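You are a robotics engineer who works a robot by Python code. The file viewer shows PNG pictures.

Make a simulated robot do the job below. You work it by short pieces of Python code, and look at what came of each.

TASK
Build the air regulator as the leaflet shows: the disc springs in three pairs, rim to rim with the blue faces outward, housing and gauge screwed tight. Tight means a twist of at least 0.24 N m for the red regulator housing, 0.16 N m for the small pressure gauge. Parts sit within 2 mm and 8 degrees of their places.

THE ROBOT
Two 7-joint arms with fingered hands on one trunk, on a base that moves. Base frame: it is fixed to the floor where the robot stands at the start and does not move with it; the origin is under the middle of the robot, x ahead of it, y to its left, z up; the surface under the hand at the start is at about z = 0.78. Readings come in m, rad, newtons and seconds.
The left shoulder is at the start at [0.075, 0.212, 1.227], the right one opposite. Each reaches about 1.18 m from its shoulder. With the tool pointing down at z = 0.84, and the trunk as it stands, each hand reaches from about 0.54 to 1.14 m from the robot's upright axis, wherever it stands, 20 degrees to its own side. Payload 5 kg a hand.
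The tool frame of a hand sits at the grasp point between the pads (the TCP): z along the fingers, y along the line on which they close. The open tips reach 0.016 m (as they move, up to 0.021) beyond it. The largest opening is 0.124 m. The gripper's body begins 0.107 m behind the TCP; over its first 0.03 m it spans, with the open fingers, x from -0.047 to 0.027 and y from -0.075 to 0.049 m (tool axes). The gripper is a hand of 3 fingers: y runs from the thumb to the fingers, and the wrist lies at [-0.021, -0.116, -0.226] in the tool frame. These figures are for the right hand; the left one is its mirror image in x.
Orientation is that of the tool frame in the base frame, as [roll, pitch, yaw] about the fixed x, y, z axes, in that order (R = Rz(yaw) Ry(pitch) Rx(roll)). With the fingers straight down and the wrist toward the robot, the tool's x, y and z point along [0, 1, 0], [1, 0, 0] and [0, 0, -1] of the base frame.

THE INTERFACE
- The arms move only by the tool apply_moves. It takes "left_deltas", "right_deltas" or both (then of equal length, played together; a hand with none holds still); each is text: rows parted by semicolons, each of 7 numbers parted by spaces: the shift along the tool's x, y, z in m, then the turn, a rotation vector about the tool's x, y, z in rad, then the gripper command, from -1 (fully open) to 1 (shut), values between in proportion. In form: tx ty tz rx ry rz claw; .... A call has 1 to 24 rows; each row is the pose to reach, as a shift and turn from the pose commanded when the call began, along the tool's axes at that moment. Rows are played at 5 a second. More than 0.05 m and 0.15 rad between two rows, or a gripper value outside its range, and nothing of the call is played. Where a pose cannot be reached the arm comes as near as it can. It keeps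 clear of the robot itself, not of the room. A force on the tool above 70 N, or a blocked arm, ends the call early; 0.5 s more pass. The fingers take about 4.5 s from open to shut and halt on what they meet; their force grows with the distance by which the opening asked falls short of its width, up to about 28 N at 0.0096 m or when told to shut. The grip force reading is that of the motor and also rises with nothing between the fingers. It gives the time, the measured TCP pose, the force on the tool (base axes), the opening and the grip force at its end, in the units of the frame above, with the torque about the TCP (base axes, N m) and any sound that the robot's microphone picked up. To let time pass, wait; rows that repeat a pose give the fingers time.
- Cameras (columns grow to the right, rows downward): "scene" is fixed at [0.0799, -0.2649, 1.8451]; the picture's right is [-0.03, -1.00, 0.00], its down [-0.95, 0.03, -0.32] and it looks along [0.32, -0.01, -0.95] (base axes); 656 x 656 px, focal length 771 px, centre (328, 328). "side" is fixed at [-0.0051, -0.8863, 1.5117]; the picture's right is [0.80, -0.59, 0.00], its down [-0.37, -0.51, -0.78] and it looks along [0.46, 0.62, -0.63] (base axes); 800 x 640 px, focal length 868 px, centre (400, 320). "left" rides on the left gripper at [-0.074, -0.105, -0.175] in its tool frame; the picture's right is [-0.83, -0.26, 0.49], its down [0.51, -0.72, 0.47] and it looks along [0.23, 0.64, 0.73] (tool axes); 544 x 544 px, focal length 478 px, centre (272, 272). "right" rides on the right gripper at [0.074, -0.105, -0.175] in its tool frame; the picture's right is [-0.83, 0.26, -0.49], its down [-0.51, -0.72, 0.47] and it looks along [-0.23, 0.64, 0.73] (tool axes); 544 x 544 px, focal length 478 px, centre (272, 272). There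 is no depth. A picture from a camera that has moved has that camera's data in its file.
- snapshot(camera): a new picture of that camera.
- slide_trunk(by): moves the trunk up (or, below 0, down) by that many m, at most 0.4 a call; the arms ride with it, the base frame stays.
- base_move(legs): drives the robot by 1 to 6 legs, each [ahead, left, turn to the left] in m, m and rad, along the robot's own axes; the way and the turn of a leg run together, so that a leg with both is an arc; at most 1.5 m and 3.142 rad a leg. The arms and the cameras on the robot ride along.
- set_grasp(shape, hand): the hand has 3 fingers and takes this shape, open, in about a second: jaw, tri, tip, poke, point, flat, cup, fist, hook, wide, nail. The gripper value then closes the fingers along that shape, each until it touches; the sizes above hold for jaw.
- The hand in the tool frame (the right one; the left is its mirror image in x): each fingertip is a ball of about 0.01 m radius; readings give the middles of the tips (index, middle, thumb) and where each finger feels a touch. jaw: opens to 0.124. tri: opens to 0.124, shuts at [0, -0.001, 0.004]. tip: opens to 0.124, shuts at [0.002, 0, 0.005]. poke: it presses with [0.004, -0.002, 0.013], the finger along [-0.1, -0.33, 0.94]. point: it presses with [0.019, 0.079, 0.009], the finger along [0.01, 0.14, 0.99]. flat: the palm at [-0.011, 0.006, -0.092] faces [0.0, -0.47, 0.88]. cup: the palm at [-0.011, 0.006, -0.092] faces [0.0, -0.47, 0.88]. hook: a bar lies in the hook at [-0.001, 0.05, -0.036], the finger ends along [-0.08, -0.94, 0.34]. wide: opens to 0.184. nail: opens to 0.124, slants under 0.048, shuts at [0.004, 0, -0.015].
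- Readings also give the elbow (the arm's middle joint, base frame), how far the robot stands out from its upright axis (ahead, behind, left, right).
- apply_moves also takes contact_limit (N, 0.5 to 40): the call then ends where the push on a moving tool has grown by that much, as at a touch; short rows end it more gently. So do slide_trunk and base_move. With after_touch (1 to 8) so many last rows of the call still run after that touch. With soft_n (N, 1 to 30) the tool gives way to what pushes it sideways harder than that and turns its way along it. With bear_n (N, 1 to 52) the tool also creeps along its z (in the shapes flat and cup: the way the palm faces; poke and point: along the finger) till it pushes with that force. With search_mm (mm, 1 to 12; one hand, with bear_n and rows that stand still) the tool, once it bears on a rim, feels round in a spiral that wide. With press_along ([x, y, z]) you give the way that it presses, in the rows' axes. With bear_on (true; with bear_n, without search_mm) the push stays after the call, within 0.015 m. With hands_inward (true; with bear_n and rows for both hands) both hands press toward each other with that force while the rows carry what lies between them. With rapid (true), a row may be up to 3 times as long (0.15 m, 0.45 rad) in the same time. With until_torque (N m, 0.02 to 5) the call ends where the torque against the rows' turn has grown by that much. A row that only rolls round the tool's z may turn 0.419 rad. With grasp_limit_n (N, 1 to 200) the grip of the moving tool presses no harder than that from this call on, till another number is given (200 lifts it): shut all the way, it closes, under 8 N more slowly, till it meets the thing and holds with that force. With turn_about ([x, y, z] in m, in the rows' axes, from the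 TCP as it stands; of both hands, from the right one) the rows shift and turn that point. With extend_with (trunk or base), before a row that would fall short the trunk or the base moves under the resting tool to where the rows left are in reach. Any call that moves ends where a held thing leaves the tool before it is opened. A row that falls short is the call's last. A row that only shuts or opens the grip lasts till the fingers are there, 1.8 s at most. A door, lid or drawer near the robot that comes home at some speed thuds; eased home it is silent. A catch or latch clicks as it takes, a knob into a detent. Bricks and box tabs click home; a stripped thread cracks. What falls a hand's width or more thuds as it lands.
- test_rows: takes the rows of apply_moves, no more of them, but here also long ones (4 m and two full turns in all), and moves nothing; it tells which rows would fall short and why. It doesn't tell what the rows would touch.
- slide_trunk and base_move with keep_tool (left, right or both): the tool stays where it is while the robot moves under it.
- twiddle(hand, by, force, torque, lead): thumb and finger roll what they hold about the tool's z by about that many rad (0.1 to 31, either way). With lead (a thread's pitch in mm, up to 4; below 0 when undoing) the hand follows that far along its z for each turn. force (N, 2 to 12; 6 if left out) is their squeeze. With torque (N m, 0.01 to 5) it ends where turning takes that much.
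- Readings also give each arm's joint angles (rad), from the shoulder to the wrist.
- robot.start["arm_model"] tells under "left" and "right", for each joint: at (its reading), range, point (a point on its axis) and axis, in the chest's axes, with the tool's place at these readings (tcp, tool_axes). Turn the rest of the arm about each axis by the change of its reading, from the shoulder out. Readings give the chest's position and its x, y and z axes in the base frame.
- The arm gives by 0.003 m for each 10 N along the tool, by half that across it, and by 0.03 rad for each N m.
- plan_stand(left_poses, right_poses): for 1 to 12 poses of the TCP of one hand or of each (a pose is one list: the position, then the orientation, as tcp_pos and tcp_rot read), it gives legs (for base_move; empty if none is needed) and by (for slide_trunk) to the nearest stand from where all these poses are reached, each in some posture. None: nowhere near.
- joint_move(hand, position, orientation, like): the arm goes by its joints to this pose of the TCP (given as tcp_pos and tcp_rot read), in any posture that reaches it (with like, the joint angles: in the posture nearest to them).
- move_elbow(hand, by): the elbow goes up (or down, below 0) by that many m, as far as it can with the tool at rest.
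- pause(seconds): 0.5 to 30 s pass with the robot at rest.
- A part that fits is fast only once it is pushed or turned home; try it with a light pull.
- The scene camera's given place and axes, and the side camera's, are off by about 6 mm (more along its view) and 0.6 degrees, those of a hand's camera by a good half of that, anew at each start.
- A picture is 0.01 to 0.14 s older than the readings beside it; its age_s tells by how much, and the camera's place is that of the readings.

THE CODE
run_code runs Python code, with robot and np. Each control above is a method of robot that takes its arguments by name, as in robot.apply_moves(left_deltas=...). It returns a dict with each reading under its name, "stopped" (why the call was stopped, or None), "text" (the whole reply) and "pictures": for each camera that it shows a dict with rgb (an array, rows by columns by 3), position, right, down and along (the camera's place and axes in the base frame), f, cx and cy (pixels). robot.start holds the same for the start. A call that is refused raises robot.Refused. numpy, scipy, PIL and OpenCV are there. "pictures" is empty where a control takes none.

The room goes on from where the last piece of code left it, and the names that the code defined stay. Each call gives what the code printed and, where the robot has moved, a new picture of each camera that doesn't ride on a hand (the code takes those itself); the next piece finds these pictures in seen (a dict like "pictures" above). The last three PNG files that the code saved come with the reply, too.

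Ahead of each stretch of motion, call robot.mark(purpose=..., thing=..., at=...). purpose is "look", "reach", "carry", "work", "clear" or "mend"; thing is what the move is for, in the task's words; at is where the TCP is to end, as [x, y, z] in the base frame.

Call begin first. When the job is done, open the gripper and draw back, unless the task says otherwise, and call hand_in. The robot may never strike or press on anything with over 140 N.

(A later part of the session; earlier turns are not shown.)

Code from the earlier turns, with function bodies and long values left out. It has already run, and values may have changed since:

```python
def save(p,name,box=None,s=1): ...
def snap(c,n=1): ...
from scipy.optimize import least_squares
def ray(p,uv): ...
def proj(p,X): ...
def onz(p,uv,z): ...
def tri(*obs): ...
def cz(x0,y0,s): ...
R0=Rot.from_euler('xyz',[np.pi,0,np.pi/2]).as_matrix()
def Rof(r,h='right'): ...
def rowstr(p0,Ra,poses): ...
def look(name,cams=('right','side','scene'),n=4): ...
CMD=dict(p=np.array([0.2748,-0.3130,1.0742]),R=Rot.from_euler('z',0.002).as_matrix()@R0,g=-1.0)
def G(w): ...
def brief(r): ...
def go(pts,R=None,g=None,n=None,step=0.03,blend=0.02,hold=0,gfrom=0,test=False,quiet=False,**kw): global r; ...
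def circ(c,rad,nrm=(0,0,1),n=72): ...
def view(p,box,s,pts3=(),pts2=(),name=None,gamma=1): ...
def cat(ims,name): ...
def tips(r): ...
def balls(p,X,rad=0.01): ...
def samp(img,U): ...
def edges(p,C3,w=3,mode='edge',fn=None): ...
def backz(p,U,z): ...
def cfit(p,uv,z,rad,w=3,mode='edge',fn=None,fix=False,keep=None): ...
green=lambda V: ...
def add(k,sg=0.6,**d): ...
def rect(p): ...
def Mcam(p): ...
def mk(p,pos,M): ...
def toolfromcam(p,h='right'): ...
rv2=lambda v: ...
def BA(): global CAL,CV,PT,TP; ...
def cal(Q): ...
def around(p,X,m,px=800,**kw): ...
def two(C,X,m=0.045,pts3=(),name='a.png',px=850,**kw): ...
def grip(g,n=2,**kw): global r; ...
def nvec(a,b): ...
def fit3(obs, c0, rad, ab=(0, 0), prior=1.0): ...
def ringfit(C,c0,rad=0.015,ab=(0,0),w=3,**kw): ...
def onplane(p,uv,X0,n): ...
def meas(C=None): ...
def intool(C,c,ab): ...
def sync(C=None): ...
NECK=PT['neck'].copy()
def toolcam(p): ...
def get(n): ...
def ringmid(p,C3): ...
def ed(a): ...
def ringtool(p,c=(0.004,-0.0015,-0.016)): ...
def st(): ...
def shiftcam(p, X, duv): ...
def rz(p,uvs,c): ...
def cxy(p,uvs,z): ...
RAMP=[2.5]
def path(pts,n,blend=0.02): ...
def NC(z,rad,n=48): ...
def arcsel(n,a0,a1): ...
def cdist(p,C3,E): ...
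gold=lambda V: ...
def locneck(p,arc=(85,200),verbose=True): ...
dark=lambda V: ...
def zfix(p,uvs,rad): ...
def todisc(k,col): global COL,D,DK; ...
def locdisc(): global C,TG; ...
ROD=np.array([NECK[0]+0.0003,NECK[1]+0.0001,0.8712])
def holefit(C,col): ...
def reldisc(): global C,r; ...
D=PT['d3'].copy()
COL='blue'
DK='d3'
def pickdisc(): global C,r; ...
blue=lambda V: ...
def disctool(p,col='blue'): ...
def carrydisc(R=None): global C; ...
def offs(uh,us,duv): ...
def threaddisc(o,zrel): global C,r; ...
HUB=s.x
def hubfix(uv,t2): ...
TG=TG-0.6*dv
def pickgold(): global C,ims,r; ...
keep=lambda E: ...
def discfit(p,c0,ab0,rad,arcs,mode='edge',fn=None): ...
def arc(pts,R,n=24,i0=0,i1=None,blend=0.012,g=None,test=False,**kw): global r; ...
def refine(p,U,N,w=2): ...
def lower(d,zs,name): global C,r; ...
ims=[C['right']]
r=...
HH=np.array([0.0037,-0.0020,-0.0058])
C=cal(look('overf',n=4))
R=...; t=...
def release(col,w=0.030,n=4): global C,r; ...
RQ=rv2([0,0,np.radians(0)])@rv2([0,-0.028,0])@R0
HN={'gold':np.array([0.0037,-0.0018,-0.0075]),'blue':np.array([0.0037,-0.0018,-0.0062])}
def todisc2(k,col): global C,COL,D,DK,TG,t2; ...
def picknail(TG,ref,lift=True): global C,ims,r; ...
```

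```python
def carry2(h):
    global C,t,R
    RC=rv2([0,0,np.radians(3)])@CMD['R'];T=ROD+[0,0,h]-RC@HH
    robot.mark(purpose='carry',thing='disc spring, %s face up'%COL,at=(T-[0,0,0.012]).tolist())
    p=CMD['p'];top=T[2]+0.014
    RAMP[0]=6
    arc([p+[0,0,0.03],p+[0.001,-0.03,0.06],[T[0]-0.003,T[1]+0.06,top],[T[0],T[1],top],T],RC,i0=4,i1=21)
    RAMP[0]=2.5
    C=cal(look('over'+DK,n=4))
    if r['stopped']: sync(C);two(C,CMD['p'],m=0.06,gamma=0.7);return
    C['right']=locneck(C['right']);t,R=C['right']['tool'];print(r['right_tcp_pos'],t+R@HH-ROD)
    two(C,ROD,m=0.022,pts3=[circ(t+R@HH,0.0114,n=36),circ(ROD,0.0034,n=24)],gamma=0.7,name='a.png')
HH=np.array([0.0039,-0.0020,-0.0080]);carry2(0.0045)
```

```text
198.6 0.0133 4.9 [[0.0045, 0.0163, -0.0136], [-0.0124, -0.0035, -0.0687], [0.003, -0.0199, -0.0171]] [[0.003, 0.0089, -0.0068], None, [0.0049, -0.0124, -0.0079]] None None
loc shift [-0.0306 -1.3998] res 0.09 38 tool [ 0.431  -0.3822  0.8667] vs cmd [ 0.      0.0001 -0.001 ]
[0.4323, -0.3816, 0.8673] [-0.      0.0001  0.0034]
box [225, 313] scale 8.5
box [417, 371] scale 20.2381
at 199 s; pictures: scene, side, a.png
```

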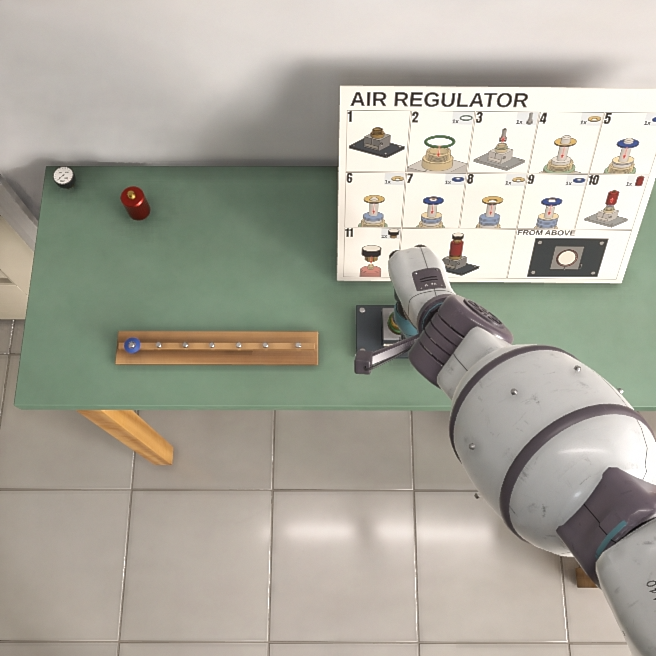

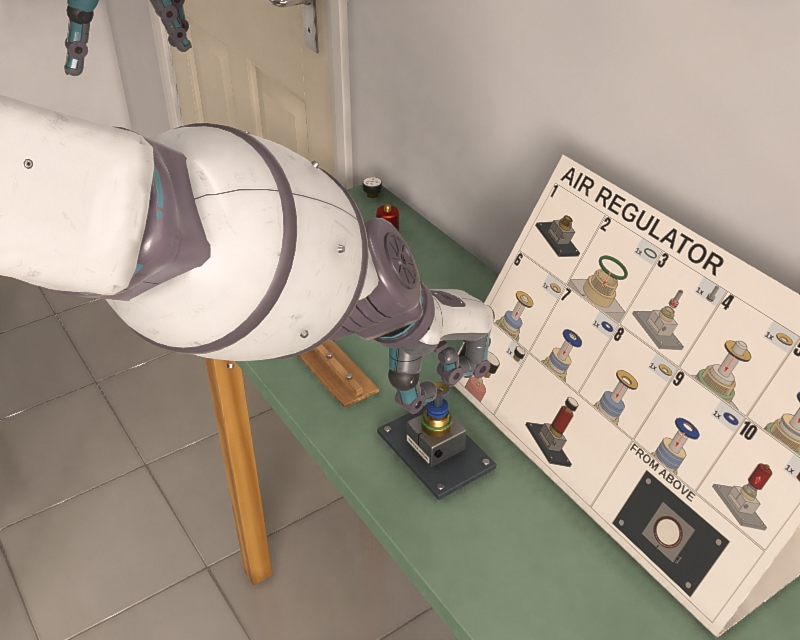

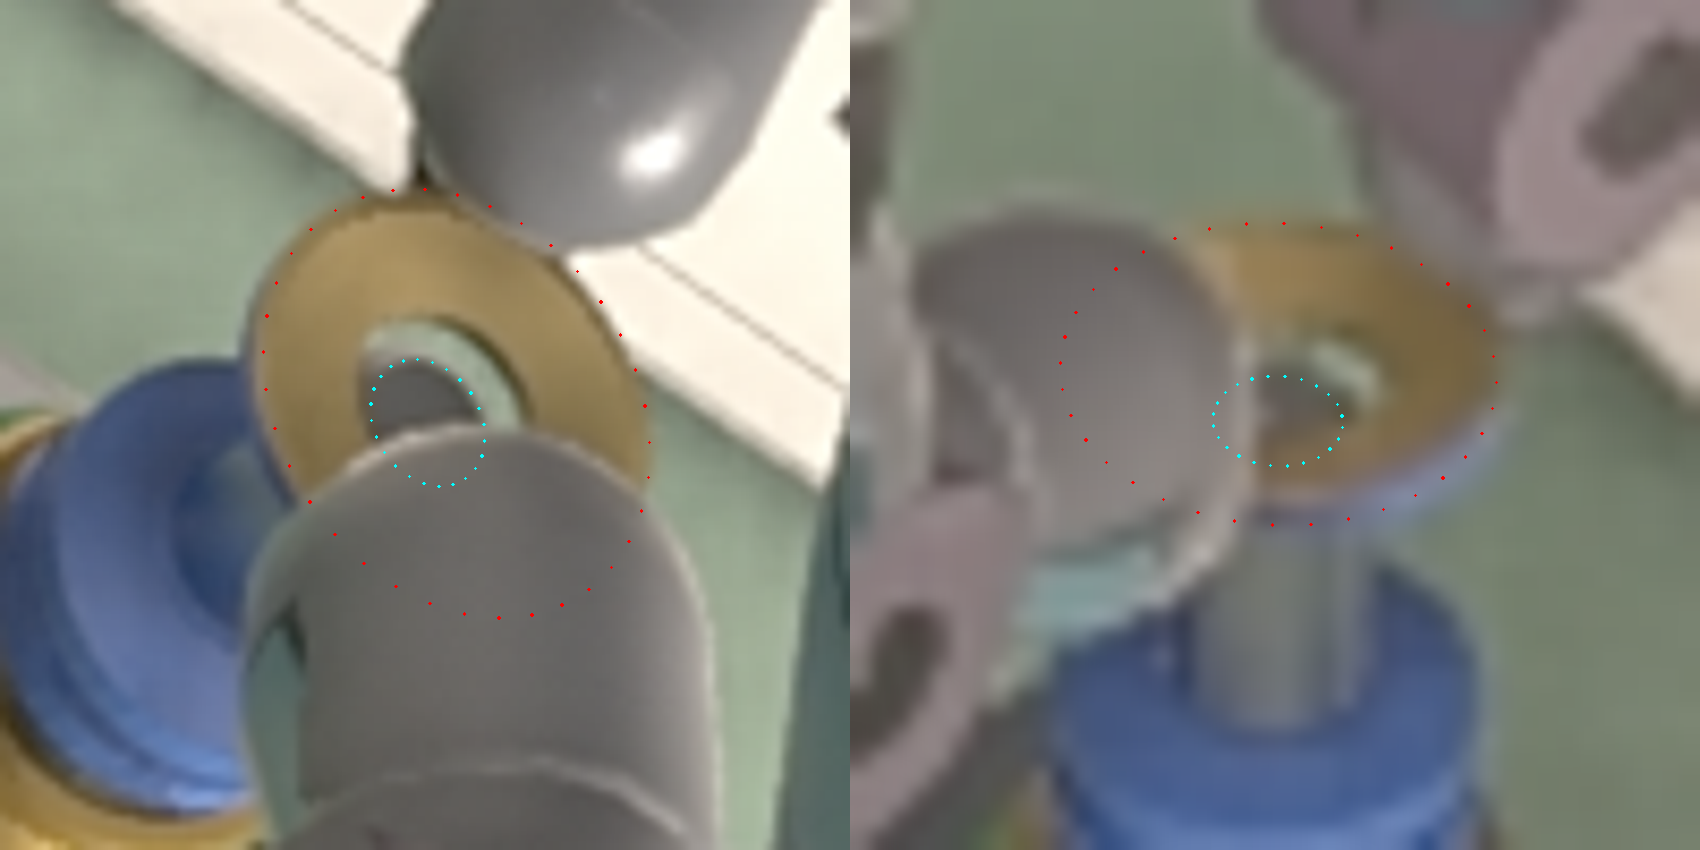

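```python
ra=cz(225,313,8.5);sa=cz(417-850/20.2381,371,20.2381)
Eh=np.array([ra(*u) for u in[(256,370),(260,300),(292,238),(345,205),(410,197),(570,275),(610,330),(642,405),(650,470),(270,440),(298,488)]])
Es=np.array([sa(*u) for u in[(1190,230),(1270,217),(1350,226),(1475,305),(1500,360),(1478,425),(1425,470),(1350,493),(1280,500)]])
c,ab,e=fit3([(C['right'],Eh),(C['side'],Es)],t+R@HH,0.0114);print(c-ROD,np.degrees(ab),e)
Hh=np.array([ra(*u) for u in[(358,390),(362,345),(388,320),(425,314),(470,330),(510,368),(532,420),(372,432)]])
Hs=np.array([sa(*u) for u in[(1260,328),(1310,324),(1360,340),(1385,385),(1370,425),(1320,448),(1270,448)]])
c2,ab2,e2=fit3([(C['right'],Hh),(C['side'],Hs)],c-[0,0,0.001],0.0052,ab,prior=0.01);print(c2-ROD,np.degrees(ab2),e2)
o=(c+c2)/2-ROD
if np.abs(o[:2]).max()<0.0015: lower(-o[:2],[0.0001,0.0006,0.0015,0.0026,0.0038],'tipd1')
```

```text
[-0.0005  0.0006  0.0039] [3.2498 2.9245] 0.16802602658058152
[0.0001 0.0002 0.002 ] [3.6612 2.7375] 0.23224260286367282
200.4 0.0134 4.4 [[0.0045, 0.0163, -0.0136], [-0.0124, -0.0035, -0.0687], [0.003, -0.0199, -0.0171]] [[0.0034, 0.0086, -0.0073], None, [0.0046, -0.0132, -0.0075]] None stopped in row 5 (right hand): the force on the tool changed by as much as was asked; the commanded pose now lies on the row's line, as far along as the tool got
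[0.5, 0.0, 0.1] [0.4317, -0.3828, 0.8641] [ 0.4311 -0.3826  0.864 ]
loc shift [-0.0604 -1.8621] res 0.09 38 tool [ 0.431  -0.3814  0.8657] vs cmd [-0.0001  0.0013  0.0017]
box [223, 316] scale 8.5
box [417, 374] scale 20.2381
at 200 s; pictures: scene, side, c.png
```

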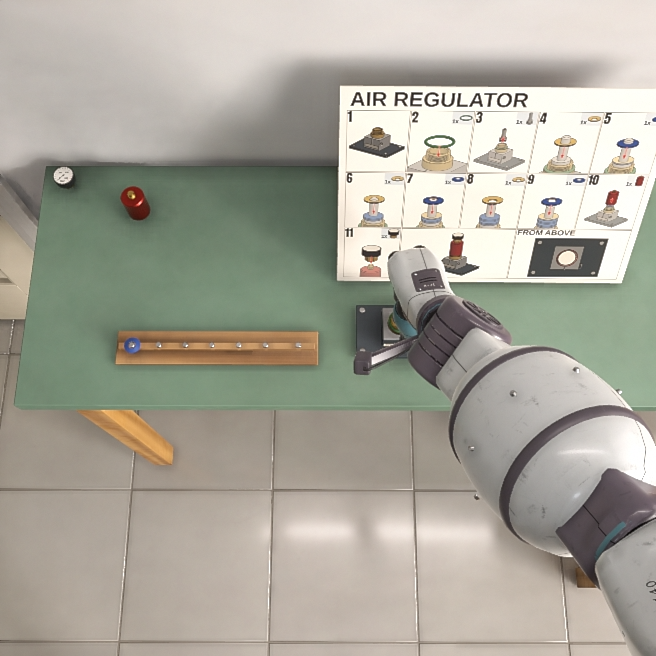

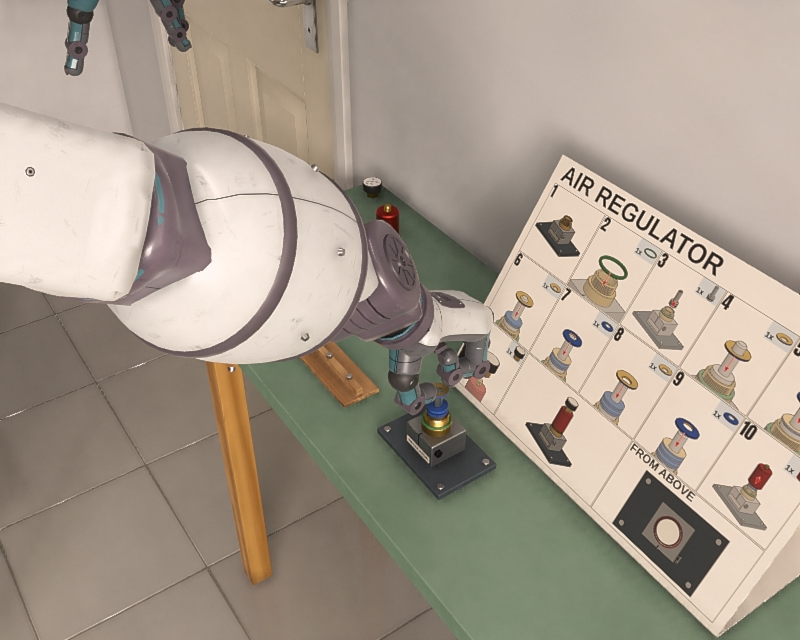

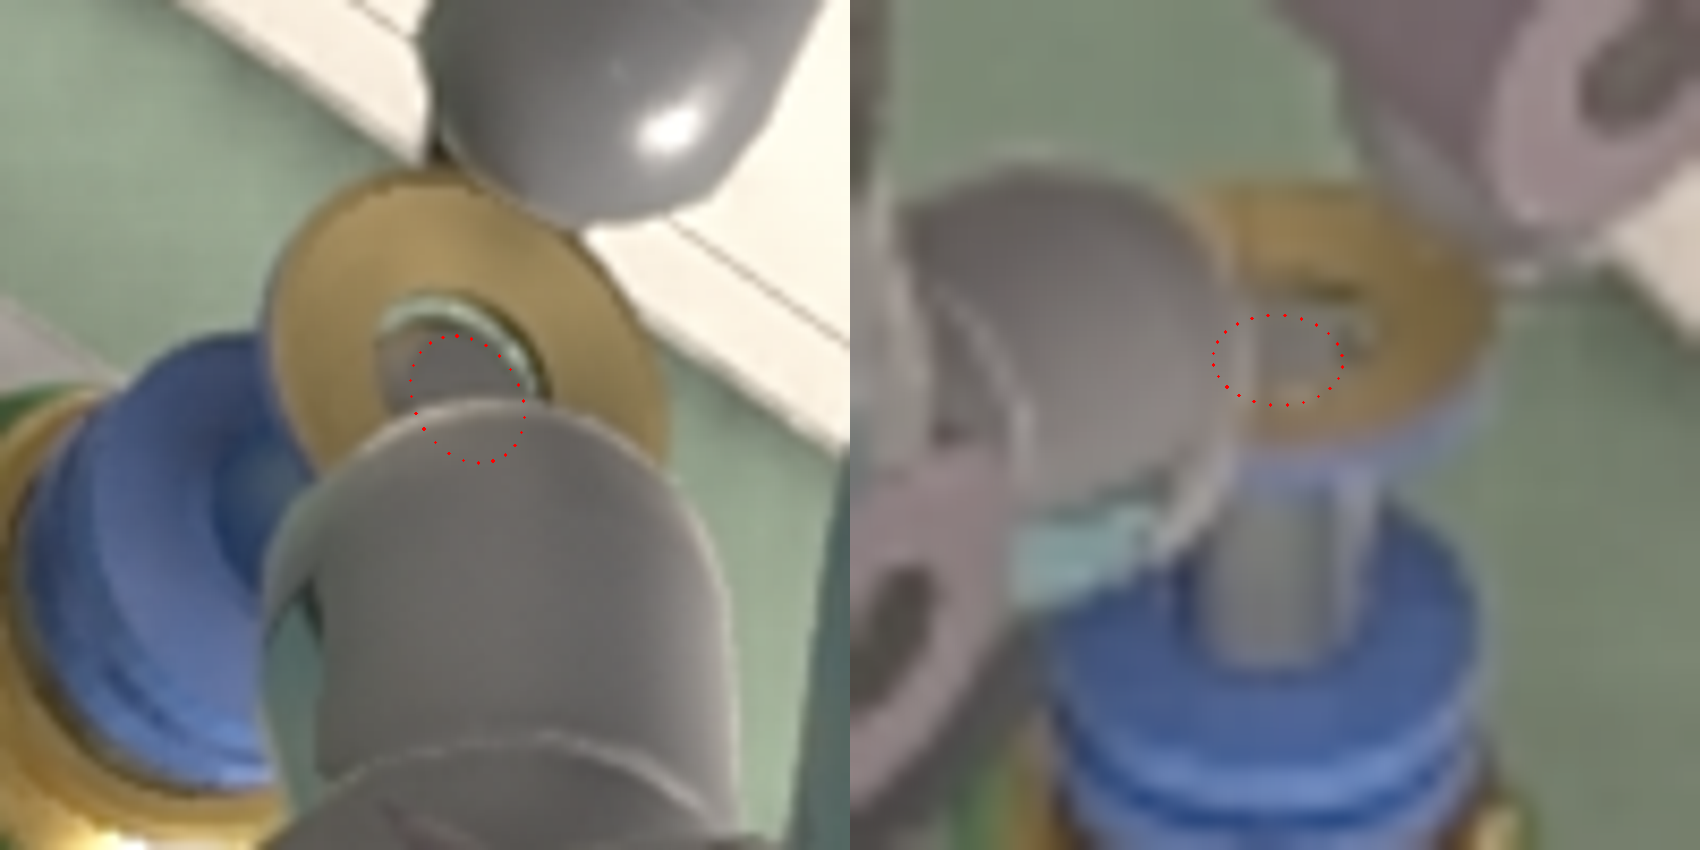

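```python
t,R=C['right']['tool']
ra=cz(223,316,8.5);sa=cz(417-850/20.2381,374,20.2381)
Eh=np.array([ra(*u) for u in[(275,345),(280,275),(312,212),(365,180),(430,172),(590,250),(630,305),(660,380),(668,440),(288,410),(315,462)]])
Es=np.array([sa(*u) for u in[(1190,188),(1270,180),(1350,188),(1475,262),(1497,310),(1478,370),(1425,415),(1350,440),(1280,447)]])
c,ab,e=fit3([(C['right'],Eh),(C['side'],Es)],t+R@HH,0.0114);print(c-ROD,np.degrees(ab),e)
Hh=np.array([ra(*u) for u in[(376,365),(381,320),(407,296),(444,289),(490,305),(528,343),(551,392),(390,407)]])
Hs=np.array([sa(*u) for u in[(1250,285),(1310,278),(1360,292),(1380,335),(1360,375),(1310,392),(1260,388)]])
c2,ab2,e2=fit3([(C['right'],Hh),(C['side'],Hs)],c-[0,0,0.001],0.0052,ab,prior=0.01);print(c2-ROD,np.degrees(ab2),e2)
# hand shift between the two looks, from the fixed camera and the hand camera together
import cv2
def shift2(a,b,box):
    A=np.asarray(a['rgb'],np.float32).mean(2)[box[1]:box[3],box[0]:box[2]];B=np.asarray(b['rgb'],np.float32).mean(2)
    W=np.array([[1,0,box[0]],[0,1,box[1]]],np.float32)
    _,W=cv2.findTransformECC(A,B,W,cv2.MOTION_TRANSLATION,(3,200,1e-6),None,1);return W[:,2]-box[:2]
def handshift(n0,n1,box=(440,345,485,385)):
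    A=cal(get(n0)['pics']);B=cal(get(n1)['pics']);pa=locneck(A['right'],verbose=False);pb=locneck(B['right'],verbose=False)
    d0=pb['tool'][0]-pa['tool'][0];v=ray(pb,proj(pb,[*NECK[:2],0.8198]))[1];du=shift2(A['side'],B['side'],box);X=pa['tool'][0]+pa['tool'][1]@[-0.02,0.015,-0.04]
    s=least_squares(lambda a:proj(A['side'],X+d0+v*a[0])-proj(A['side'],X)-du,[0.],x_scale=1e-3);return d0,d0+v*s.x[0],du,s.fun
print(handshift('overd1','tipd1'));print(handshift('overg','tipg'));print(handshift('overf','tipf'))
```

```text
[0.     0.0011 0.0023] [3.3505 3.7181] 0.1480450140885901
[0.0004 0.0008 0.0007] [3.7792 3.6409] 0.22449312372069052
(array([ 0.0001,  0.0008, -0.001 ]), array([ 0.0004,  0.0006, -0.0017]), array([-0.3083,  0.8489]), array([ 0.1629, -0.1276]))
(array([-0.0008, -0.0004, -0.0041]), array([-0.0013, -0.0001, -0.0032]), array([-0.904 ,  2.6938]), array([-0.2212,  0.1838]))
(array([-0.0003, -0.0008, -0.005 ]), array([-0.0002, -0.0009, -0.0051]), array([0.1063, 4.2242]), array([ 0.0031, -0.0025]))
at 200 s; pictures: none, as the robot has not moved
```

```python
lower([-0.0002,-0.0010],[0.0,0.0003,0.001,0.0018,0.0026],'tipd1b');print(handshift('tipd1','tipd1b'))
```

```text
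201.8 0.0134 4.9 [[0.0045, 0.0163, -0.0136], [-0.0124, -0.0035, -0.0687], [0.003, -0.0199, -0.0171]] [[0.0041, 0.0086, -0.0064], None, [0.0058, -0.0134, -0.0071]] None None
[0.4, -0.4, -0.3] [0.4316, -0.3833, 0.8633] [ 0.4309 -0.3836  0.8623]
loc shift [1.8755 1.2056] res 0.08 38 tool [ 0.4316 -0.3831  0.8614] vs cmd [ 0.0006  0.0006 -0.0009]
box [224, 311] scale 8.3333
box [417, 374] scale 20.2381
(array([ 0.0005, -0.0017, -0.0043]), array([-0.0004, -0.0012, -0.0025]), array([0.3403, 2.5531]), array([-0.0504,  0.04  ]))
at 202 s; pictures: scene, side, c.png
```

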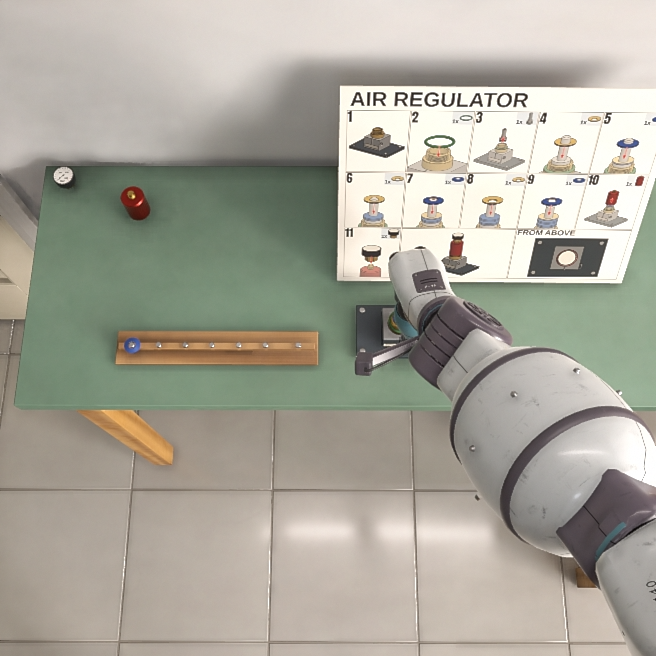

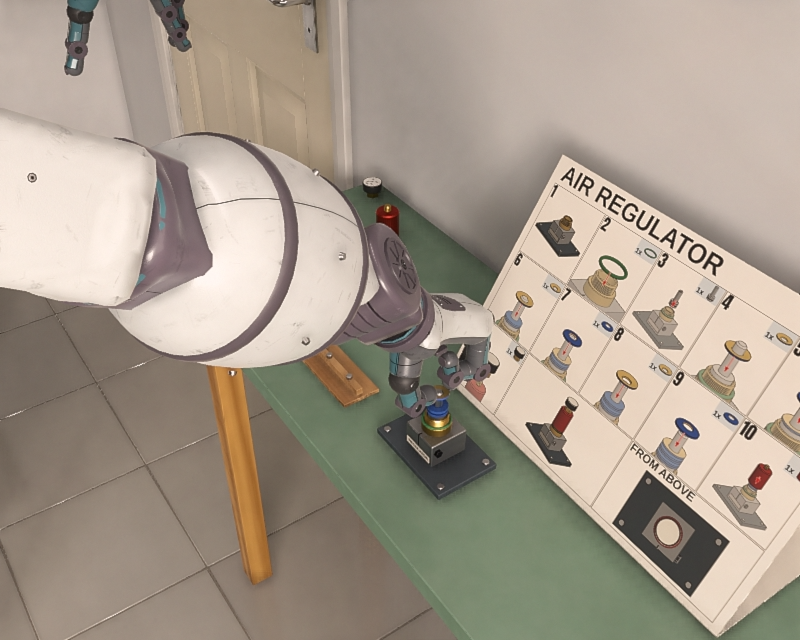

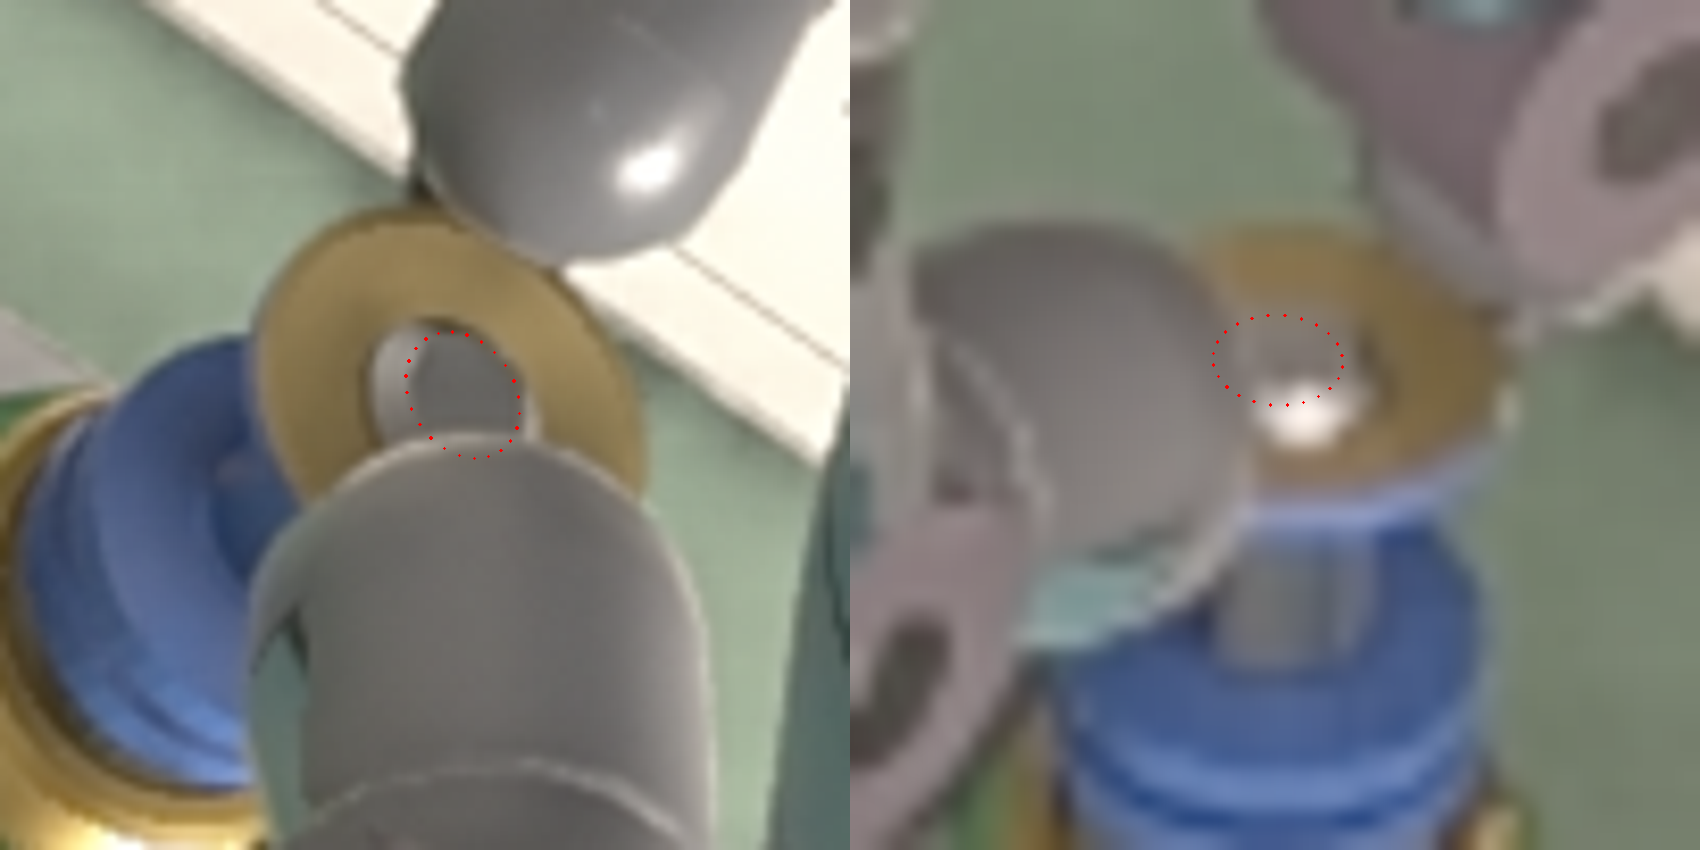

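```python
lower([-0.0003,0.0001],[0.0006,0.0018,0.0035,0.0055,0.0078,0.0095],'ond1')
if not r['stopped']: release('gold',0.026,5)
```

```text
203.4 0.0134 5.0 [[0.0045, 0.0163, -0.0136], [-0.0124, -0.0035, -0.0687], [0.003, -0.0199, -0.0171]] [[0.0037, 0.0089, -0.0072], None, [0.0049, -0.0132, -0.0086]] None None
[0.1, 0.0, 0.3] [0.4308, -0.3835, 0.8524] [ 0.4306 -0.3835  0.8528]
loc shift [1.2218 0.776 ] res 0.09 38 tool [ 0.4312 -0.3831  0.8522] vs cmd [ 0.0005  0.0004 -0.0006]
box [234, 301] scale 8.1731
box [417, 374] scale 20.2381
204.8 0.026 0.1 [[0.0039, 0.0231, -0.0142], [-0.0129, -0.0046, -0.0582], [0.0023, -0.0244, -0.0158]] None [-0.06, 0.21, -0.07] None
loc shift [1.3503 0.5783] res 0.05 38 tool [ 0.4311 -0.3832  0.8521] vs cmd [ 0.0005  0.0003 -0.0007]
box [204, 293] scale 6.1594
box [410, 374] scale 15.1786
at 205 s; pictures: scene, side, c.png, a.png
```

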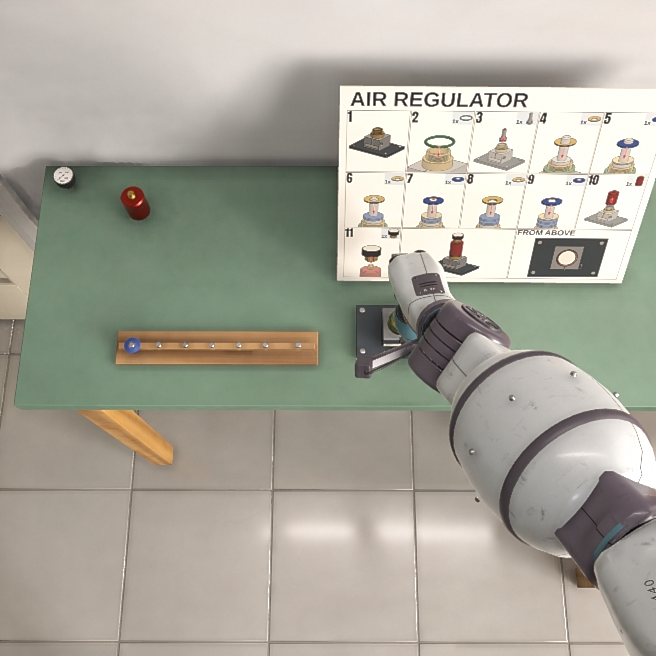

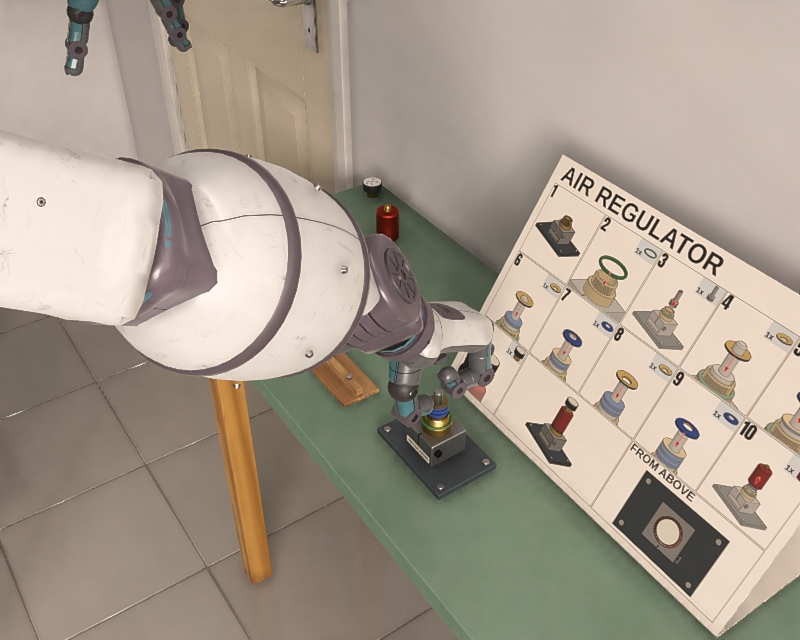

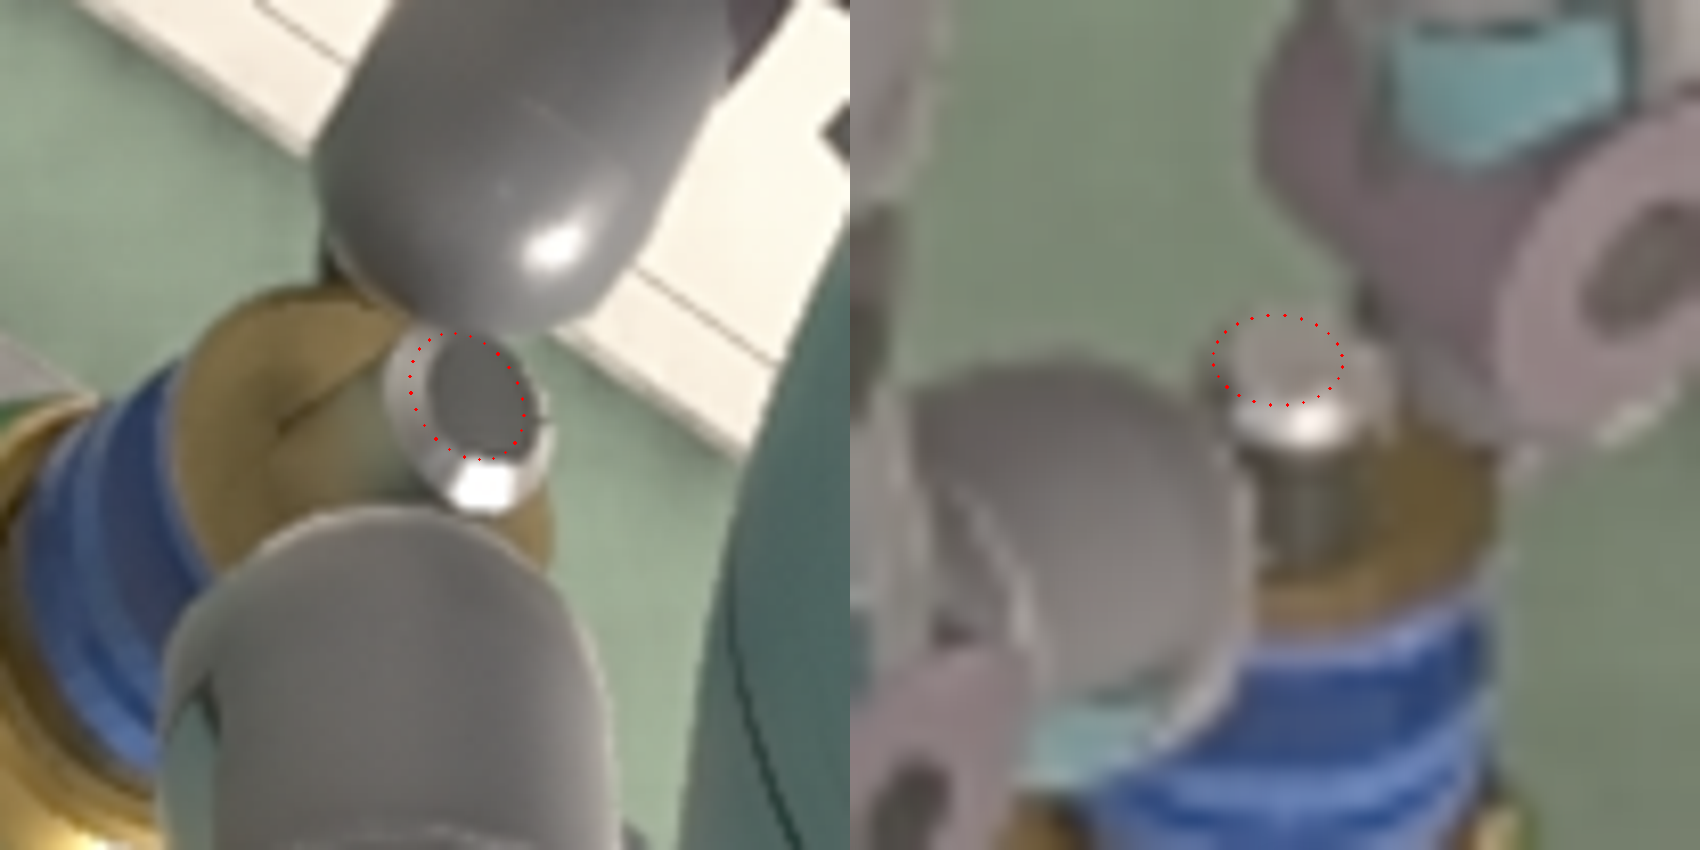

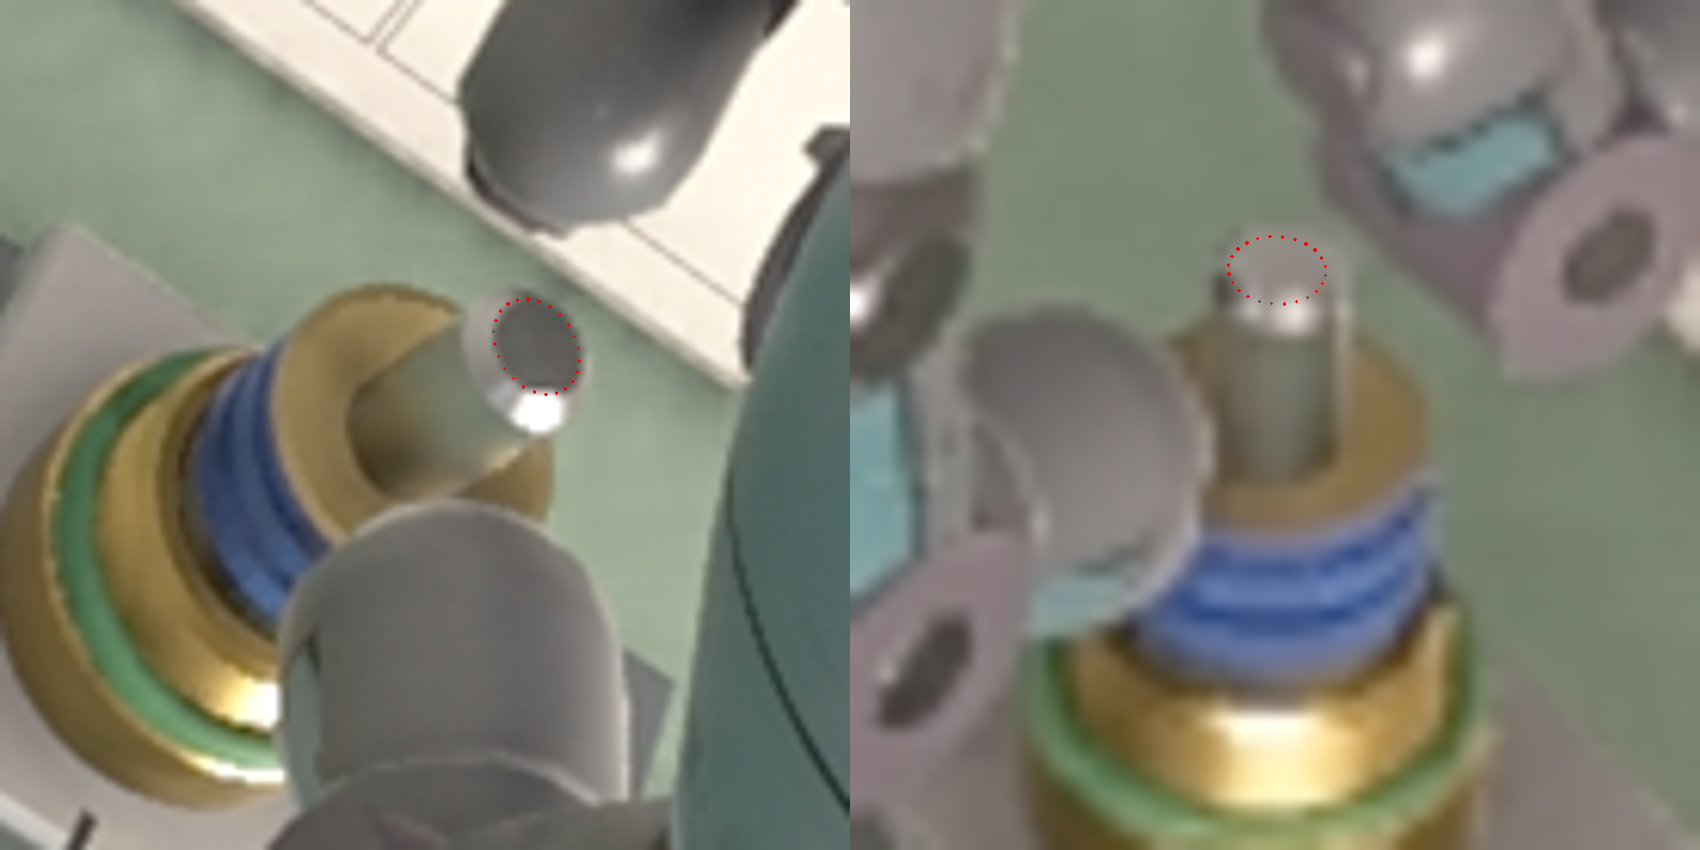

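```python
CMD['p']=CMD['p']+[0.0003,0.0002,-0.0004]
HN['blue']=np.array([0.0037,-0.0018,-0.0066])
todisc2('d0','blue')
```

```text
209.2 0.0264 0.1 [[0.0039, 0.0231, -0.0142], [-0.0128, -0.004, -0.0572], [0.0023, -0.0244, -0.0158]] None None None
rad 0.011571270248232134 0.06299174522712662 tool [ 0.4182 -0.0024  0.7925] [ 0.4185 -0.0026  0.792 ] read [0.4177, -0.0019, 0.7918] [3.108, -0.002, 1.579] cmd [ 0.42   -0.0025  0.7914] move [ 0.0016  0.0001 -0.0036]
box [173, 259] scale 4.1667
box [226, 248] scale 12.8788
at 209 s; pictures: scene, side, b.png
```

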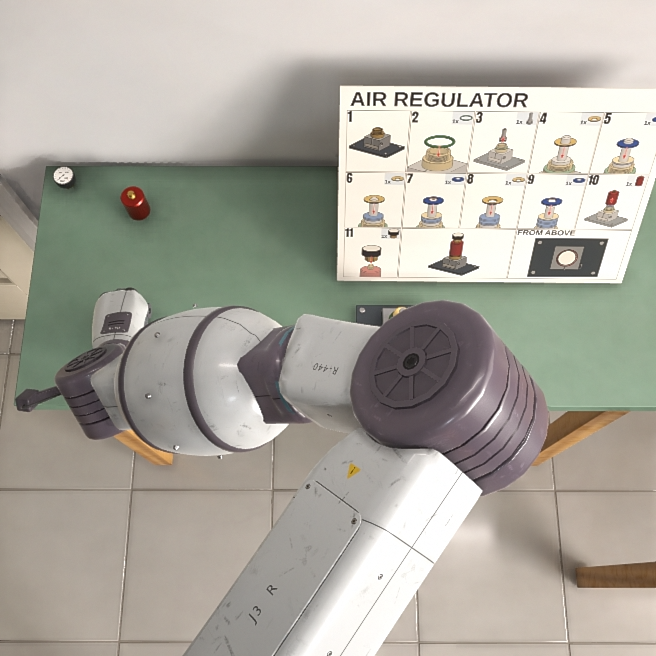

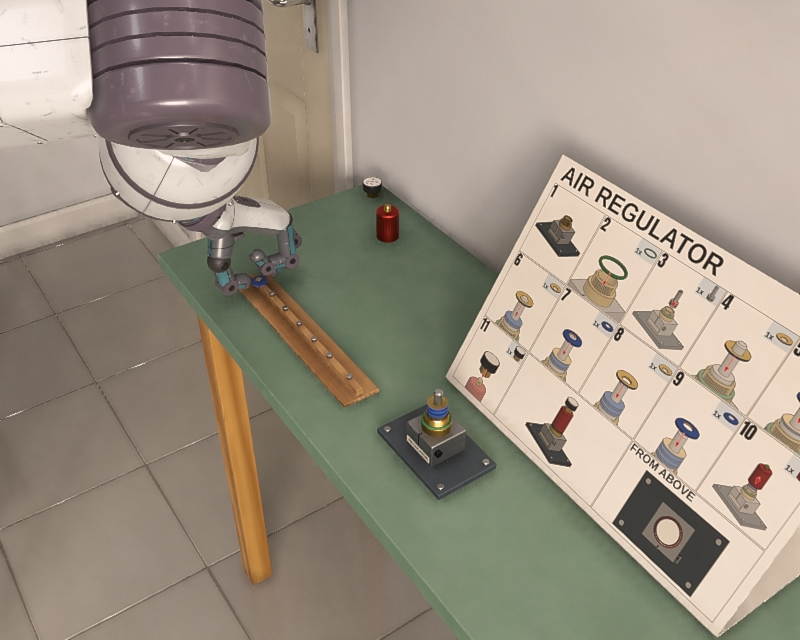

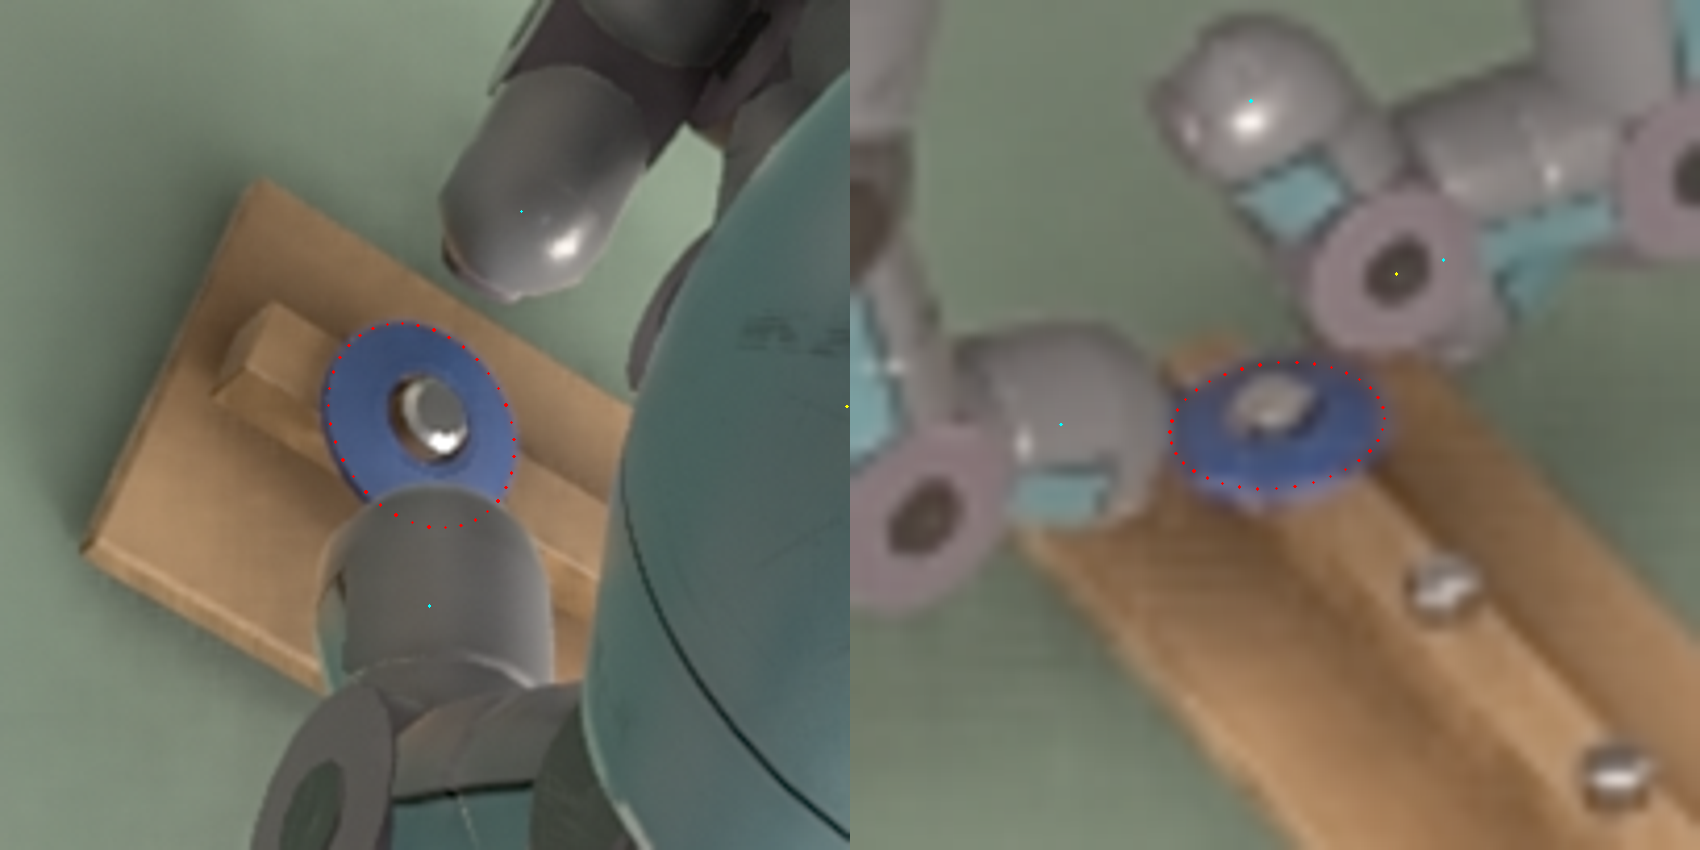

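```python
picknail(TG+[-0.0002,0,0],'liftf');import shutil;shutil.copy('c.png','a.png')
```

```text
cmd [ 0.4215 -0.0024  0.7878] meas-cmd [-0.003   0.0002  0.0004]
[-0.3, -0.3, -0.1]
211.4 0.0127 4.3 [[0.0047, 0.0151, -0.0134], [-0.0126, -0.0045, -0.0618], [0.0019, -0.0206, -0.0162]] [[0.0023, 0.0078, -0.0066], None, [0.004, -0.0141, -0.0072]] [0.17, -0.03, 0.58] None
cmd [ 0.4215 -0.0024  0.7908] meas-cmd [-0.0017  0.0002 -0.0017]
212.5 0.0123 4.7 [[0.0047, 0.0151, -0.0134], [-0.0127, -0.0043, -0.0662], [0.0019, -0.0206, -0.0162]] [[0.0014, 0.0083, -0.0075], None, [0.0046, -0.0137, -0.0074]] None None
box [237, 259] scale 11.9318
at 213 s; pictures: scene, side
```

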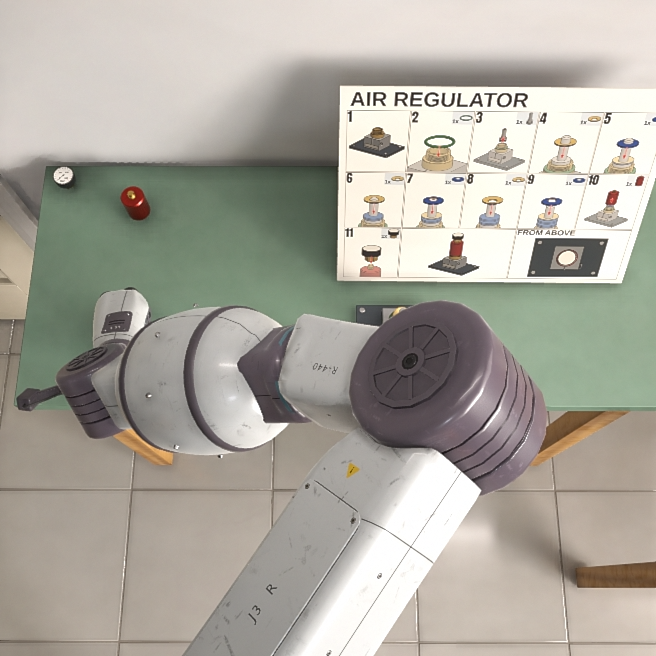

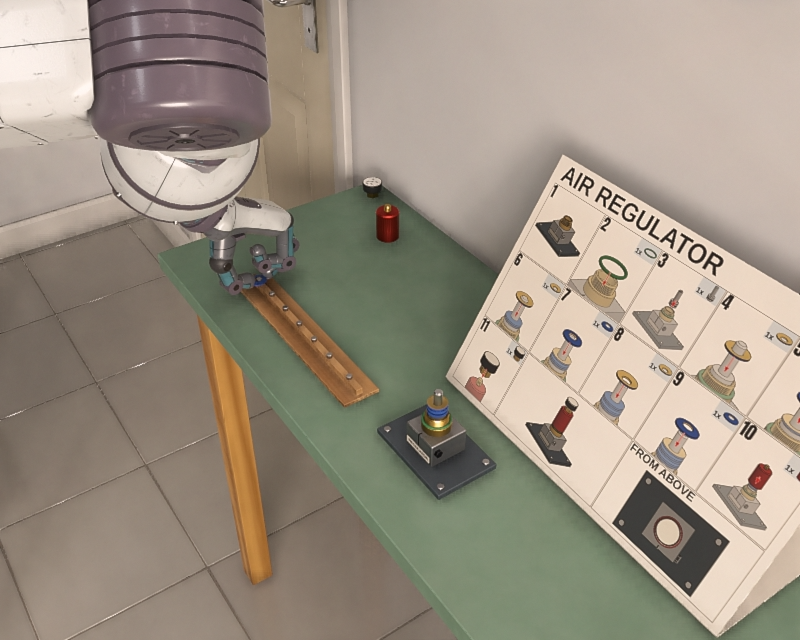

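View /workdir/runs/start0/c.png

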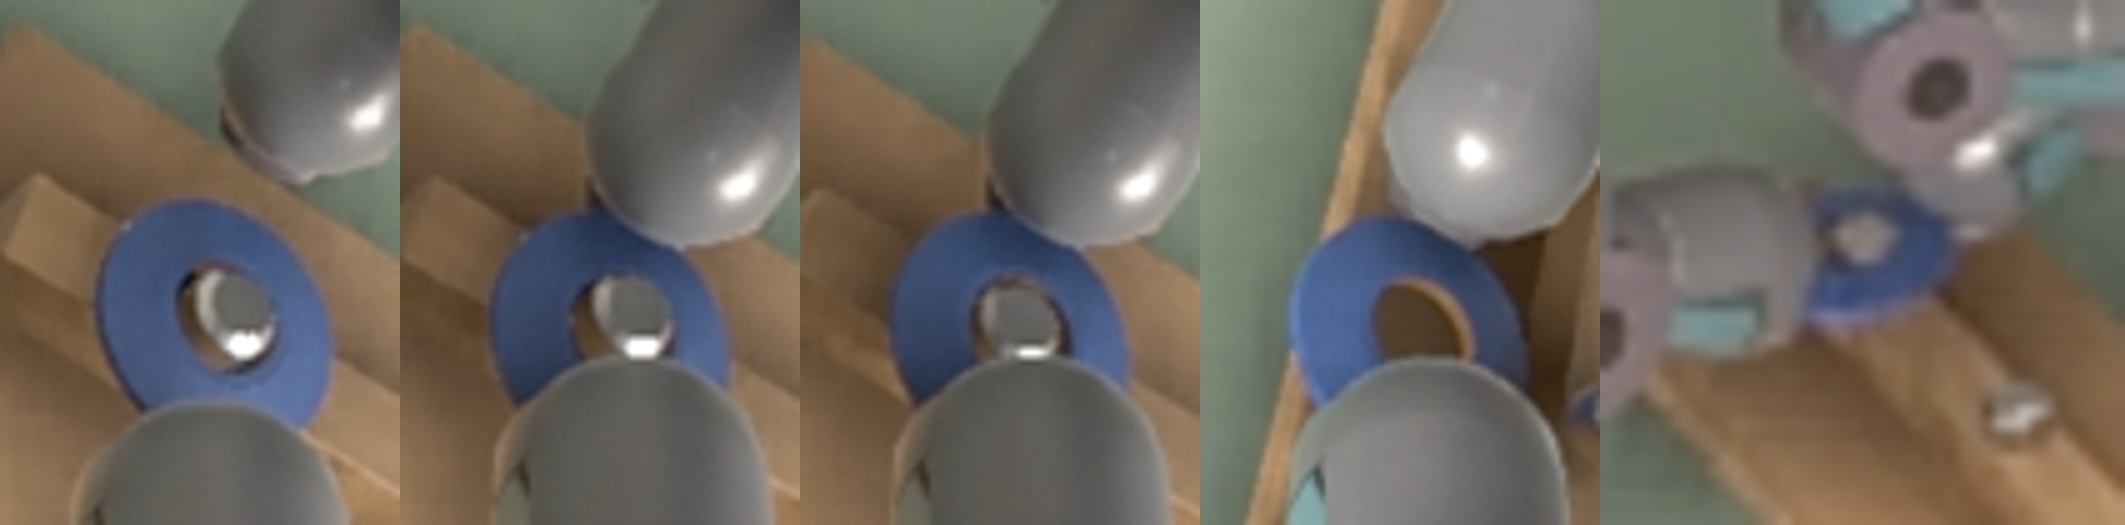

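```python
HH=np.array([0.0042,-0.0028,-0.0070]);carry2(0.002)
```

```text
217.7 0.0122 4.8 [[0.0058, 0.0149, -0.0137], [-0.0129, -0.0031, -0.0675], [0.0026, -0.0207, -0.0171]] [[0.0032, 0.0072, -0.007], None, [0.0054, -0.0132, -0.0066]] None None
loc shift [ 0.9832 -0.4023] res 0.08 38 tool [ 0.4317 -0.3823  0.8664] vs cmd [-0.0001  0.0002  0.0002]
[0.4319, -0.3823, 0.8666] [-0.0001  0.0002  0.0021]
box [224, 313] scale 8.3333
box [417, 371] scale 20.2381
at 218 s; pictures: scene, side, a.png
```

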